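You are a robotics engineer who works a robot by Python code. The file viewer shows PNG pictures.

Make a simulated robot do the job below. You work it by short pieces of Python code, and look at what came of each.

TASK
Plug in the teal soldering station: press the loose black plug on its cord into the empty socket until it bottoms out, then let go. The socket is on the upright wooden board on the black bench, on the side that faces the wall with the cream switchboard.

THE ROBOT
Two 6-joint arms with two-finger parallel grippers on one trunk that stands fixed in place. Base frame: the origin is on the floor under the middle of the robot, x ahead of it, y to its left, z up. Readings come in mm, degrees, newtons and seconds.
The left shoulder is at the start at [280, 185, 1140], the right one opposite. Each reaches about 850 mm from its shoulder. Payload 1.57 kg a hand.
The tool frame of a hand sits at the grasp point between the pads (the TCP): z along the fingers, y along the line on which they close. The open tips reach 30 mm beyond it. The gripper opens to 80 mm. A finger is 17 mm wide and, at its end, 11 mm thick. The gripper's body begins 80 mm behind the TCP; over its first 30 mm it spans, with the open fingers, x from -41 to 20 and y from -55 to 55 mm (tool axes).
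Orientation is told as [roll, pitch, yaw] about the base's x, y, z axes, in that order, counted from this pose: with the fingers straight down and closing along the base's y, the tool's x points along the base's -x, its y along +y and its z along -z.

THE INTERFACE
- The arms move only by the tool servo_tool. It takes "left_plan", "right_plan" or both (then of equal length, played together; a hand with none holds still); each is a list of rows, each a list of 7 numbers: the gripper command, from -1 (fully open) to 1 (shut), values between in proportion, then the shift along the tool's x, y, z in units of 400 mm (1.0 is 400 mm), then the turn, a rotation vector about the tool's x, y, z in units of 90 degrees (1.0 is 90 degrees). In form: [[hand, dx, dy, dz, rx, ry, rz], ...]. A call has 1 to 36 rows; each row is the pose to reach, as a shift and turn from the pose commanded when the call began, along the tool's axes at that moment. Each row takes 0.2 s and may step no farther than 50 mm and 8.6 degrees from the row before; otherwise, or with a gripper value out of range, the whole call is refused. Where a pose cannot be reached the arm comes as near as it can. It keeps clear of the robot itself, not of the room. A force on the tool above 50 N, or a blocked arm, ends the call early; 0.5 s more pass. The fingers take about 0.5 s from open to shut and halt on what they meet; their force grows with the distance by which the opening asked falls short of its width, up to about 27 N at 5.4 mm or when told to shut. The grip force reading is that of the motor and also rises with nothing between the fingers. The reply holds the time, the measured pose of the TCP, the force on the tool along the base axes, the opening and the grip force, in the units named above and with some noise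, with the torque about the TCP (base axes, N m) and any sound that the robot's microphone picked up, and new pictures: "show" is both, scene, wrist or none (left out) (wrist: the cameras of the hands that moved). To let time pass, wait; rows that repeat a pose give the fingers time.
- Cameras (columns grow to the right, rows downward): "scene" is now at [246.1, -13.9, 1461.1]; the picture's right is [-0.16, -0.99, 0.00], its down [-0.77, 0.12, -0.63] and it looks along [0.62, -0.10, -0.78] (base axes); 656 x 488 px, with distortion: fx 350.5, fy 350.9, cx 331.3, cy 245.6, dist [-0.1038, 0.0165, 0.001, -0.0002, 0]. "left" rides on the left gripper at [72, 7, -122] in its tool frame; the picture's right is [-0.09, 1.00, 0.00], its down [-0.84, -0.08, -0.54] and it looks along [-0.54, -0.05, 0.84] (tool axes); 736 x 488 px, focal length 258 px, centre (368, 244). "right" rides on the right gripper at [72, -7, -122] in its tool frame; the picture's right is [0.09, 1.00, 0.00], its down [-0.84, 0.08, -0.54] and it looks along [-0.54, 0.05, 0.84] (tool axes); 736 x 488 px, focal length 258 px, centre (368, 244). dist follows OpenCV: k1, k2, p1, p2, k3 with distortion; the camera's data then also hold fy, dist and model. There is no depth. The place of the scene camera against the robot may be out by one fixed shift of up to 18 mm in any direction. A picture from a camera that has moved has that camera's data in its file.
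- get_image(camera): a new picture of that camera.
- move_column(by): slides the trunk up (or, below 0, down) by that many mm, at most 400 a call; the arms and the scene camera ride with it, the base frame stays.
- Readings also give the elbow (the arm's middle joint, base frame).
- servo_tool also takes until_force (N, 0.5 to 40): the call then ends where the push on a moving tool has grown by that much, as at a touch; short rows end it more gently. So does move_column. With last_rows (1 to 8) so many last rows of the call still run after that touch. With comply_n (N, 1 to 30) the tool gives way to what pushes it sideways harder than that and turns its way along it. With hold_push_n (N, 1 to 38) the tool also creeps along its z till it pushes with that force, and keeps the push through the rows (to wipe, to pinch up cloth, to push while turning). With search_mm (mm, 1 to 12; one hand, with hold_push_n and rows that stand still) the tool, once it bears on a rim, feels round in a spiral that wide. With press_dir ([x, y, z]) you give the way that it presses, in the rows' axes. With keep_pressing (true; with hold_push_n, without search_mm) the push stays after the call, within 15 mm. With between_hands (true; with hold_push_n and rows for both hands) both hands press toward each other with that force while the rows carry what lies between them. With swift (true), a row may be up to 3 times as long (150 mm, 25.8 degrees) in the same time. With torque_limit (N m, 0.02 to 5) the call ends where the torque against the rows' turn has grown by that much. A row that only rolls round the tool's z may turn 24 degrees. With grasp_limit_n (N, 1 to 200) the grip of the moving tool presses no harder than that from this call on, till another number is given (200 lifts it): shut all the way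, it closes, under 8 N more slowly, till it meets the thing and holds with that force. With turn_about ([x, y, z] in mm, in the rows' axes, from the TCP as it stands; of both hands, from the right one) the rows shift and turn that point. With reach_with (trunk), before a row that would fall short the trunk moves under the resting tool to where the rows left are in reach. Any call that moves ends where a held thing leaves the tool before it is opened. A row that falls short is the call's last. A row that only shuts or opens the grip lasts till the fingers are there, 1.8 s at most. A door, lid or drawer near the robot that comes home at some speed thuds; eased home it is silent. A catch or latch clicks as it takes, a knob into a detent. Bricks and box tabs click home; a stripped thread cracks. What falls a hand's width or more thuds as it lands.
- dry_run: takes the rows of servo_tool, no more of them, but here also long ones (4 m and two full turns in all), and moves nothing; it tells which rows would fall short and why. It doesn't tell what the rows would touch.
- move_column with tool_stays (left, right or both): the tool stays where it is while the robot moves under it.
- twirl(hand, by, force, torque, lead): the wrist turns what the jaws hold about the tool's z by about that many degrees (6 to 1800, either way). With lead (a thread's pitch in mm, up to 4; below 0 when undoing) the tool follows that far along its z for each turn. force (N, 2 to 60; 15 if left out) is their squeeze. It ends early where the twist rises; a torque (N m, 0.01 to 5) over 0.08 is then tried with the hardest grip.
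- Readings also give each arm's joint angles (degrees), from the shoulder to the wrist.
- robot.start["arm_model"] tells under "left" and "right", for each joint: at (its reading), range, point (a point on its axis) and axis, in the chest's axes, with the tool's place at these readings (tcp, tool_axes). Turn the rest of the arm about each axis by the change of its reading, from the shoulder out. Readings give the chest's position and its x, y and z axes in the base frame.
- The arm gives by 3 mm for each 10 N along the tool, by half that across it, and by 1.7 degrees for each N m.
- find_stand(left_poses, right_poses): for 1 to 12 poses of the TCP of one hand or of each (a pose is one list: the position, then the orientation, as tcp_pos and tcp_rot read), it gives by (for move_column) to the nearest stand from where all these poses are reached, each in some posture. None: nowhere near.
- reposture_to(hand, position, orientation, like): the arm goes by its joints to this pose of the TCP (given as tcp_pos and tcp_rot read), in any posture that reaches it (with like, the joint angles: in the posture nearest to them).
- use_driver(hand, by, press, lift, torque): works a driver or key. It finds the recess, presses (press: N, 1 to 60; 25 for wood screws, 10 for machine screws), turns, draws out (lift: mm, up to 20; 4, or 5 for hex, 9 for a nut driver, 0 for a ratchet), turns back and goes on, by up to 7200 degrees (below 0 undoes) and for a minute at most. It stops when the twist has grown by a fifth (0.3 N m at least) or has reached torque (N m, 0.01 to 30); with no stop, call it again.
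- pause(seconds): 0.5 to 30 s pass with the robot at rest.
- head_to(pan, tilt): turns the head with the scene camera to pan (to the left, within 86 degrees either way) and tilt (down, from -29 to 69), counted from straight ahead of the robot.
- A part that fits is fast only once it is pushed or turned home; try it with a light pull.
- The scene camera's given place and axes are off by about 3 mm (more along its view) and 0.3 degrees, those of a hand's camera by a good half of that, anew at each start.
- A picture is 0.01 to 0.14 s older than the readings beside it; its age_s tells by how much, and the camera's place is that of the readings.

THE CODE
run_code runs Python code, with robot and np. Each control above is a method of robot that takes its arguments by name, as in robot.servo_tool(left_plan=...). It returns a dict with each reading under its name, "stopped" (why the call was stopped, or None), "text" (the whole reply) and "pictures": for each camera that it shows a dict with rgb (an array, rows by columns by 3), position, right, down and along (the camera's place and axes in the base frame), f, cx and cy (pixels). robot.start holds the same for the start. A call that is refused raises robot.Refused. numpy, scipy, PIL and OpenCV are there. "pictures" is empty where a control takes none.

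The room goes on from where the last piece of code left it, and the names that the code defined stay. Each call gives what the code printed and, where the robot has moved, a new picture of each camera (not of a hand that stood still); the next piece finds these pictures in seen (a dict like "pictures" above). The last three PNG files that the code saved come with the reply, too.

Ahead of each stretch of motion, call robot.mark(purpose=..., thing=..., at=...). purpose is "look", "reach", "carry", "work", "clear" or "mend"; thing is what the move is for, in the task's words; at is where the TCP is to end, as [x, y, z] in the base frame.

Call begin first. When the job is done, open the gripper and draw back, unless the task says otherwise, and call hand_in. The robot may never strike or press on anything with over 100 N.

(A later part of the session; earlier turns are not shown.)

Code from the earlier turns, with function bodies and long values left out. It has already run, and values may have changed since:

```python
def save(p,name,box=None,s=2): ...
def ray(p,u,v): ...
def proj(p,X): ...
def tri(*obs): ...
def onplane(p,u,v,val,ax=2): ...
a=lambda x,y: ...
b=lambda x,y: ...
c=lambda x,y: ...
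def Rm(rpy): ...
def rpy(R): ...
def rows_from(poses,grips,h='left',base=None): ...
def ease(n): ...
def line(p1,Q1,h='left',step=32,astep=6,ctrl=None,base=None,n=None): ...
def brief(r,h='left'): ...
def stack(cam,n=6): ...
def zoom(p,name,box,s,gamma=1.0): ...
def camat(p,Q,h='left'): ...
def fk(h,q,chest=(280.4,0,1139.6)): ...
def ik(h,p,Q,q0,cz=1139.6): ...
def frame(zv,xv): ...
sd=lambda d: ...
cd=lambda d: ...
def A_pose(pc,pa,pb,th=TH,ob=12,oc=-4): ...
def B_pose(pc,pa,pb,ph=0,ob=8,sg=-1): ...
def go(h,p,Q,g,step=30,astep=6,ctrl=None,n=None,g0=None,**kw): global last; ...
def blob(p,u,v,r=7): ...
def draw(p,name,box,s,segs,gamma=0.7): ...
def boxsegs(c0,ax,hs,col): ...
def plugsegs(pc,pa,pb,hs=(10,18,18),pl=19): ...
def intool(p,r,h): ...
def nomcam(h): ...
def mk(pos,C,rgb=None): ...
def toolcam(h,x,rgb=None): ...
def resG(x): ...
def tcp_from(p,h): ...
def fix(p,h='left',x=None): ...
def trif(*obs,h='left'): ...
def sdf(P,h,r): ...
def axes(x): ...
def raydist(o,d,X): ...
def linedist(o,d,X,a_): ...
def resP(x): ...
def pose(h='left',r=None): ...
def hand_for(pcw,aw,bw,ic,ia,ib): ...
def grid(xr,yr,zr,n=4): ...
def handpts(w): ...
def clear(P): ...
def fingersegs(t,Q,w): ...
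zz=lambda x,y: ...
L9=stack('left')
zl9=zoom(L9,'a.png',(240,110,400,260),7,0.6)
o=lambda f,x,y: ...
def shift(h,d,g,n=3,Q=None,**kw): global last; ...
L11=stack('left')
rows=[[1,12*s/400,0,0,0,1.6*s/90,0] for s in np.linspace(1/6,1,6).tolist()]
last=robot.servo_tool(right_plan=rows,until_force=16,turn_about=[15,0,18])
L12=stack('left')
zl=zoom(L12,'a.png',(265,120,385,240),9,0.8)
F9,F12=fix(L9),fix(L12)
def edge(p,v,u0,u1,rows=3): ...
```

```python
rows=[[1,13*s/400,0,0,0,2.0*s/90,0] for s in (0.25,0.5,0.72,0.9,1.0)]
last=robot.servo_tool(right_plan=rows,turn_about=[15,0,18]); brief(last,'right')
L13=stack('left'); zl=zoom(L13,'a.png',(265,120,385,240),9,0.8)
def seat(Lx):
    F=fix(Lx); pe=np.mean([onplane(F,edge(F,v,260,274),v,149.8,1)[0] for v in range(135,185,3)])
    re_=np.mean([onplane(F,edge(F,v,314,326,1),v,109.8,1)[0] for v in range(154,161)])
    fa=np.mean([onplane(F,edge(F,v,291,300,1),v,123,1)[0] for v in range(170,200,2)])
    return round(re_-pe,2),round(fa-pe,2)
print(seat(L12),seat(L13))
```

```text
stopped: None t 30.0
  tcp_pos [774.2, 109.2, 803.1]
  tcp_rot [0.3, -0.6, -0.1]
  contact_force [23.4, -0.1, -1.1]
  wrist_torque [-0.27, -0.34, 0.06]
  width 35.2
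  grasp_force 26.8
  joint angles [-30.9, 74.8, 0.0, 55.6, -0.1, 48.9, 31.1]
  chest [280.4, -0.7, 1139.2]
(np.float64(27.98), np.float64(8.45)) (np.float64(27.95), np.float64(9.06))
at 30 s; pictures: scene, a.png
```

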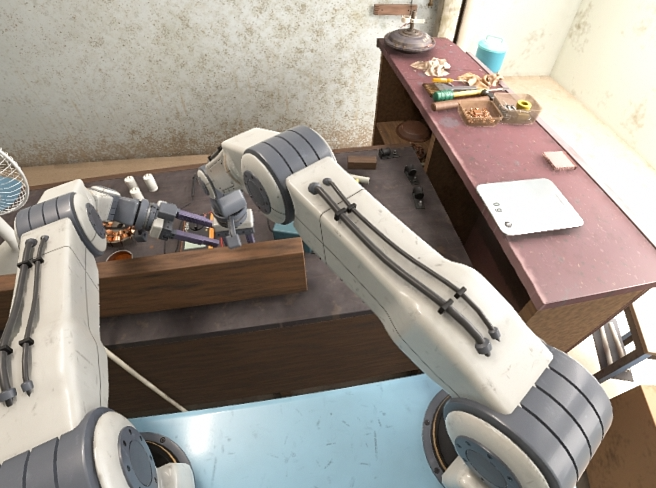

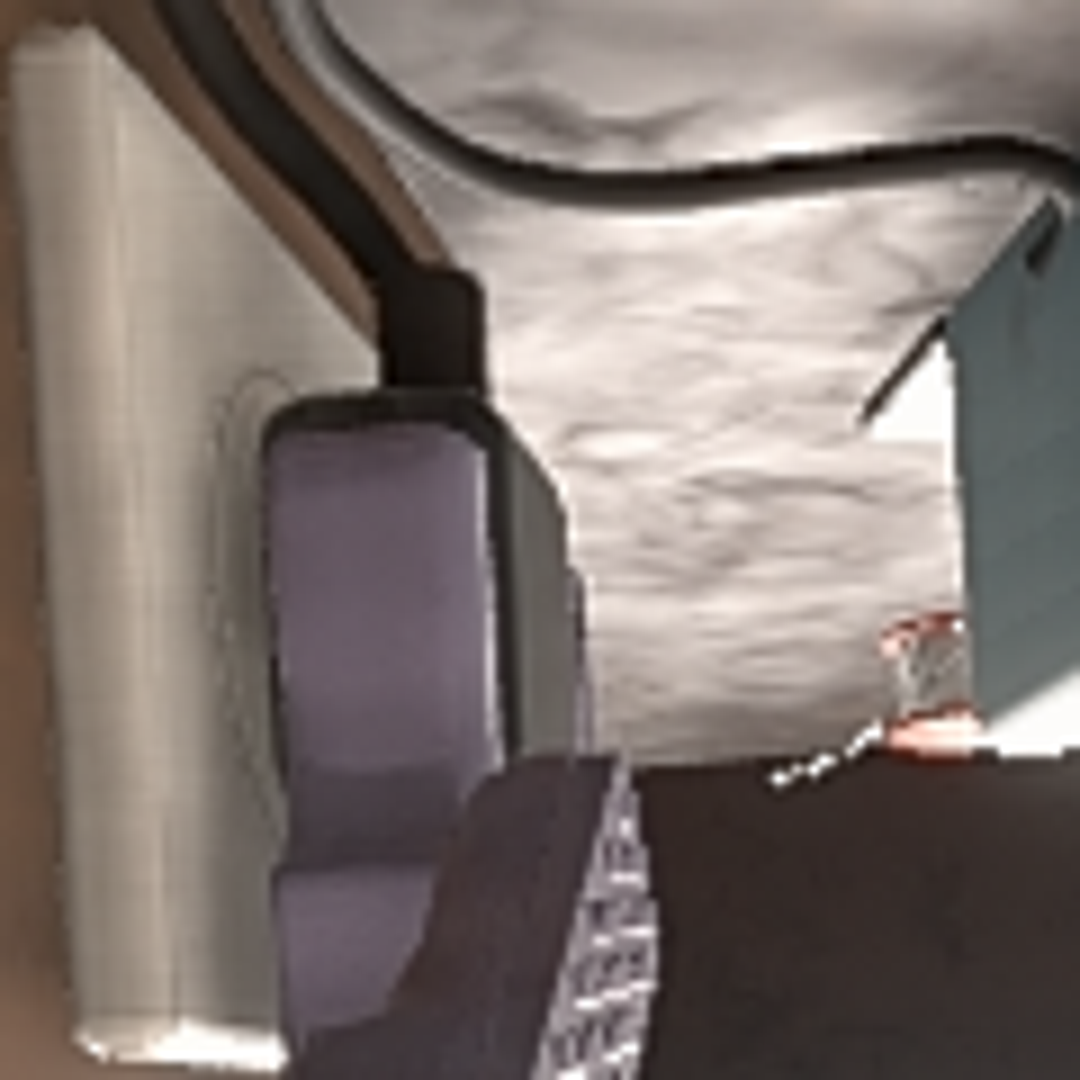

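```python
robot.mark(purpose='clear',thing='black plug in the socket',at=[785,60,980])
def rw(g,x,y,z,ry): return [g,x/400,y/400,z/400,0,ry/90,0]
rows=[rw(1,-6,0,0,-0.9),rw(1,-10.5,0,0,-1.6),rw(-0.35,-10.5,0,0,-1.6),
      rw(-0.35,-13,0,-10,-1.6),rw(-0.35,-16,0,-32,-1.6),rw(-0.35,-19,-3,-62,-1.6),rw(-0.7,-22,-13,-98,-1.6),rw(-1,-24,-28,-133,-1.6),rw(-1,-25,-42,-161,-1.6),rw(-1,-25,-50,-176,-1.6)]
d=robot.dry_run(right_plan=rows)['text']; print(d)
if 'every row' in d:
    last=robot.servo_tool(right_plan=rows); brief(last,'right')
L14=stack('left'); zl=zoom(L14,'a.png',(265,120,385,240),9,0.8); zoom(L14,'b.png',(200,40,560,280),4,0.8); print(seat(L14))
```

```text
every row is in reach
stopped: None t 32.7
  tcp_pos [791.1, 59.3, 979.9]
  tcp_rot [0.5, -0.6, -0.2]
  contact_force [0.9, 0.1, 0.5]
  wrist_torque [-0.01, 0.02, 0.02]
  width 79.9
  grasp_force 0.1
  joint angles [-25.5, 54.0, 0.0, 62.7, 0.1, 62.4, 25.6]
  chest [279.7, 0.4, 1139.9]
(np.float64(28.13), np.float64(8.57))
at 33 s; pictures: scene, right, a.png, b.png
```

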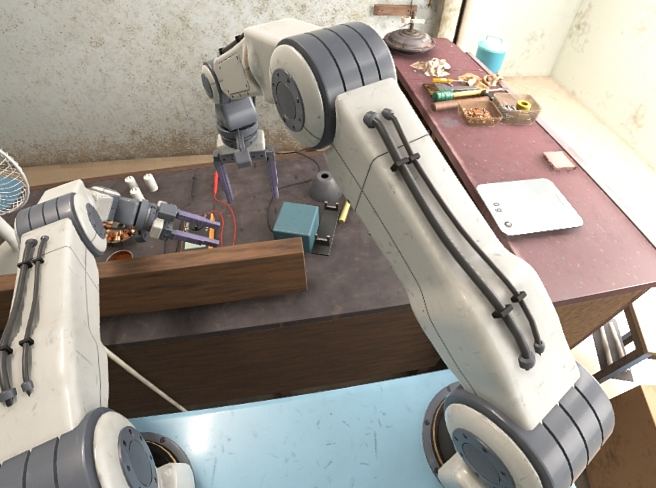

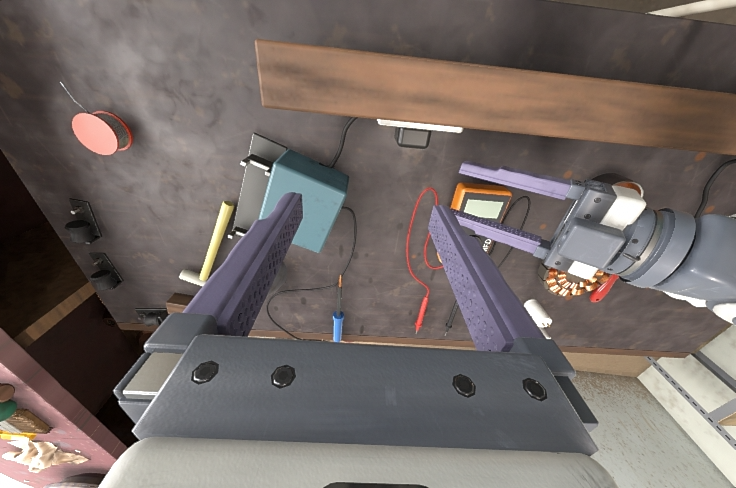

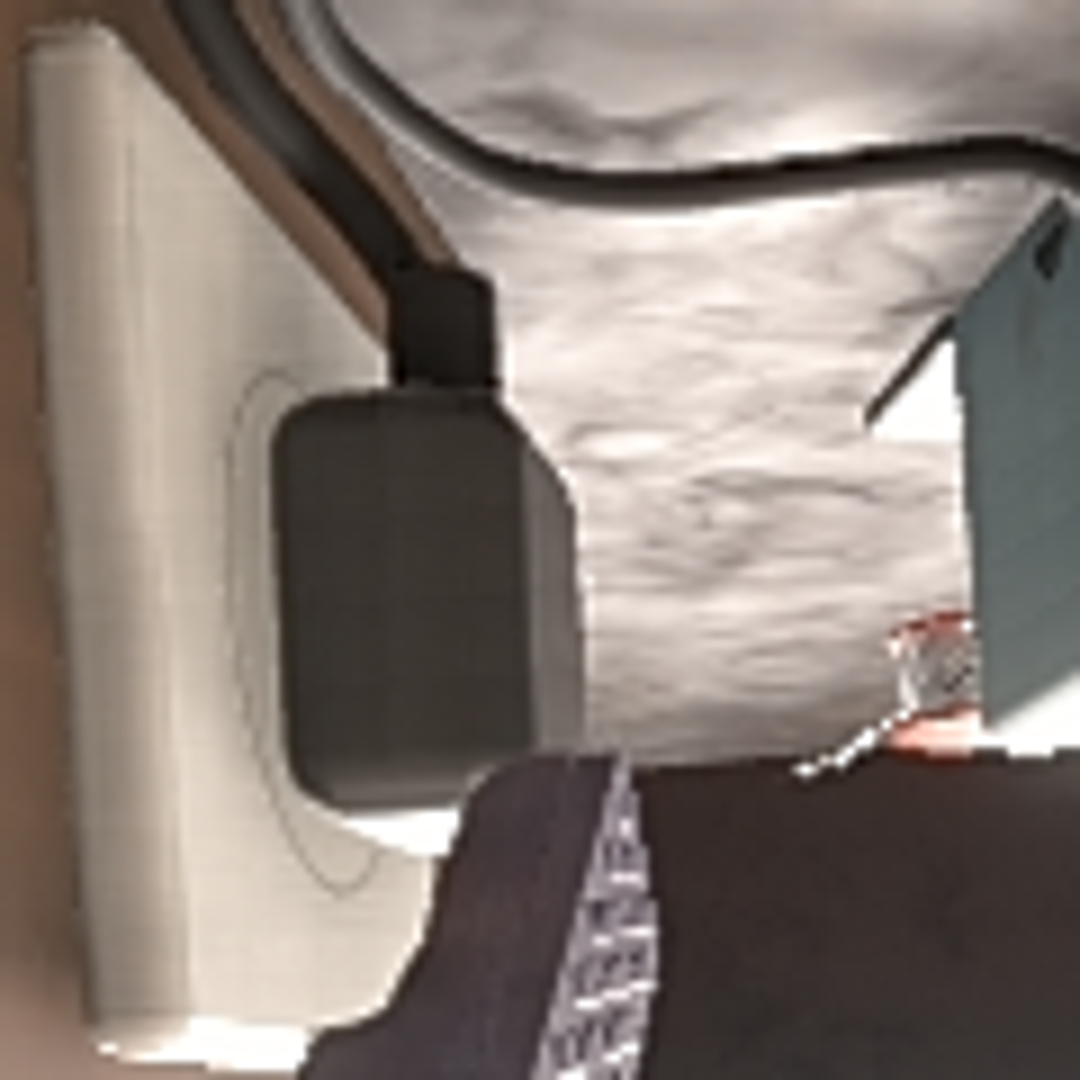

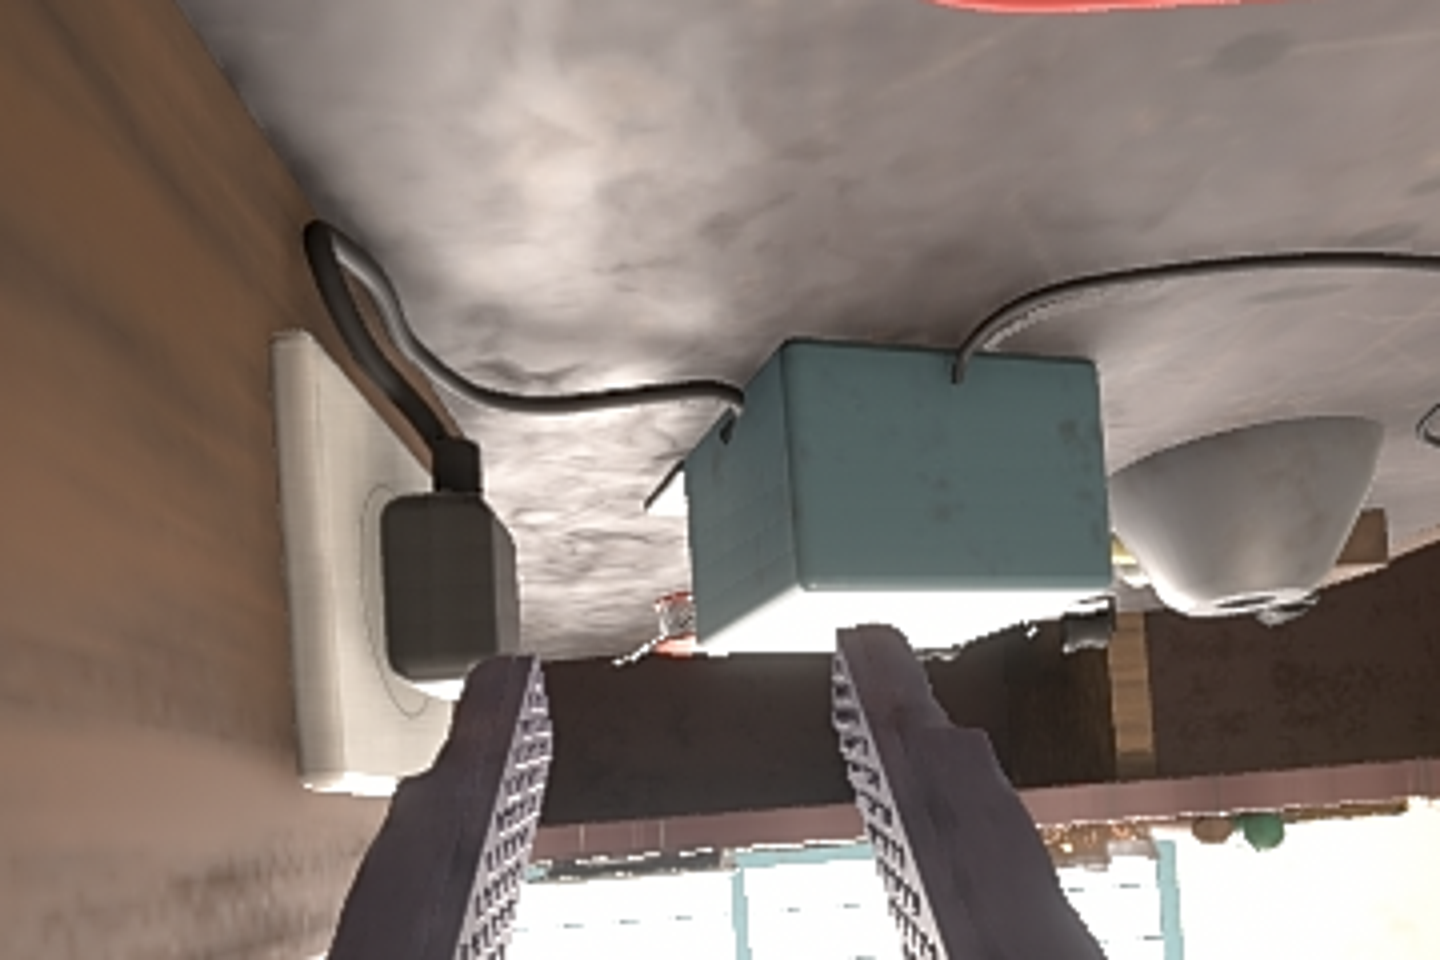

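```python
tp=[805,270,985]
robot.mark(purpose='clear',thing='black plug in the socket',at=tp)
go('left',tp,Rm([0,-35,-90]),-1,step=26,ctrl=np.array([826,225,915.]))
L15=stack('left'); zoom(L15,'a.png',(200,40,500,260),4,0.8)
```

```text
stopped: None t 34.6
  tcp_pos [806.3, 268.7, 987.0]
  tcp_rot [0.1, -35.2, -89.8]
  contact_force [0.6, -0.4, 0.6]
  wrist_torque [-0.01, 0.02, 0.01]
  width 80.2
  grasp_force 0.1
  joint angles [22.2, 57.6, 0.0, 62.4, 33.4, 77.0, -124.6]
  chest [279.7, 0.4, 1139.9]
at 35 s; pictures: scene, left, a.png
```

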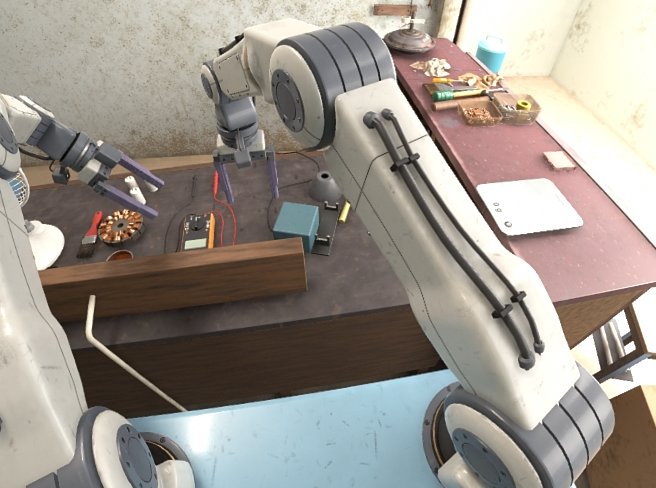

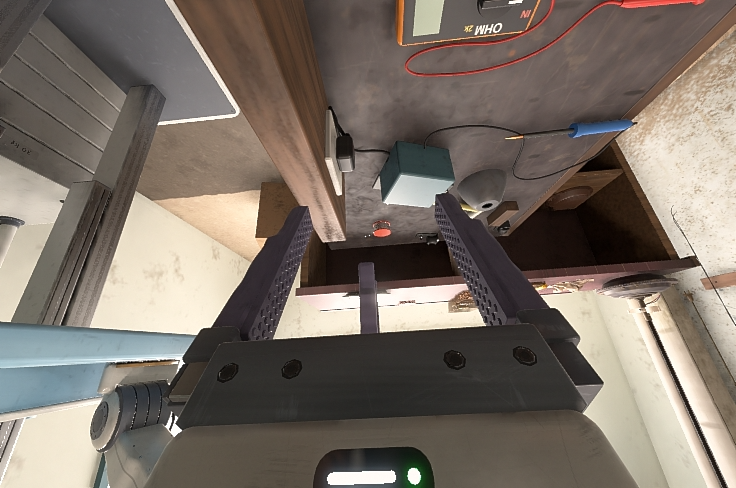

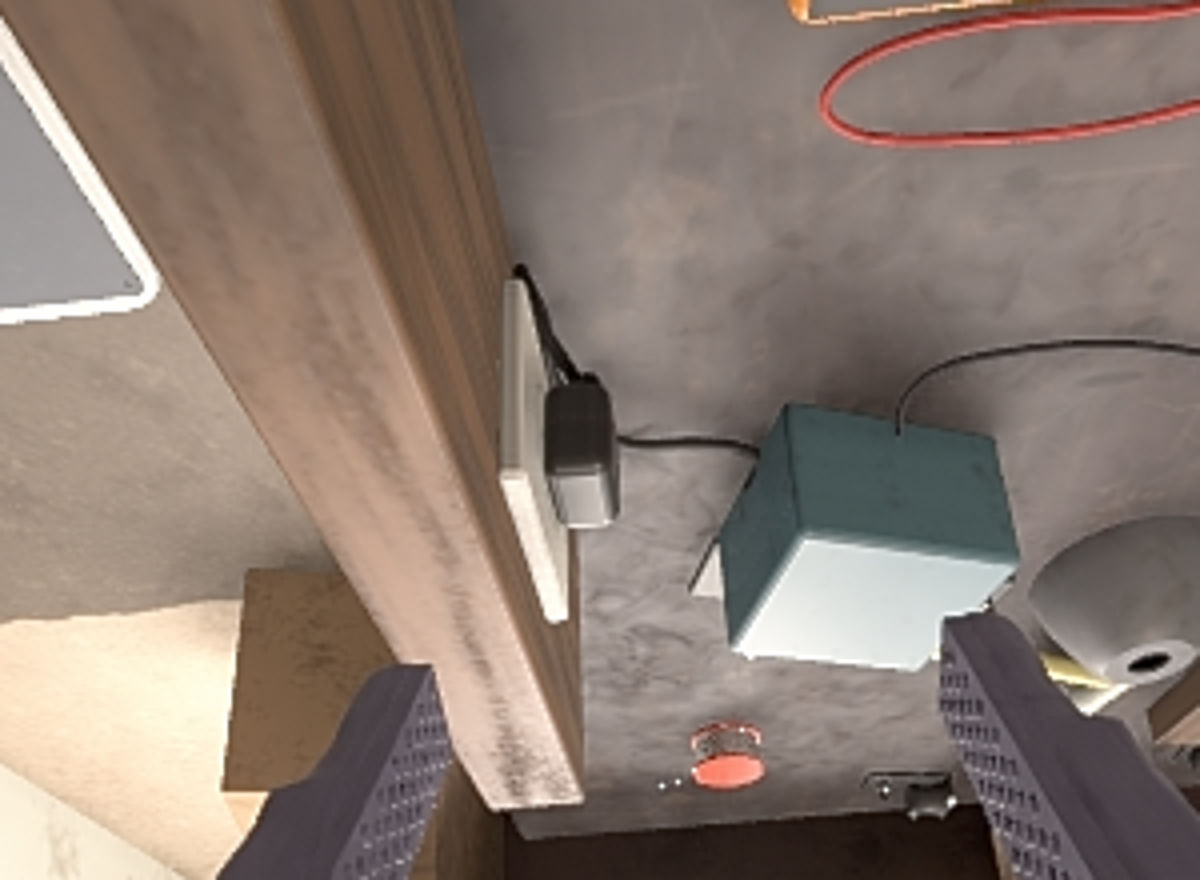

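Request:
hand_in()

```text
Handed in.
```

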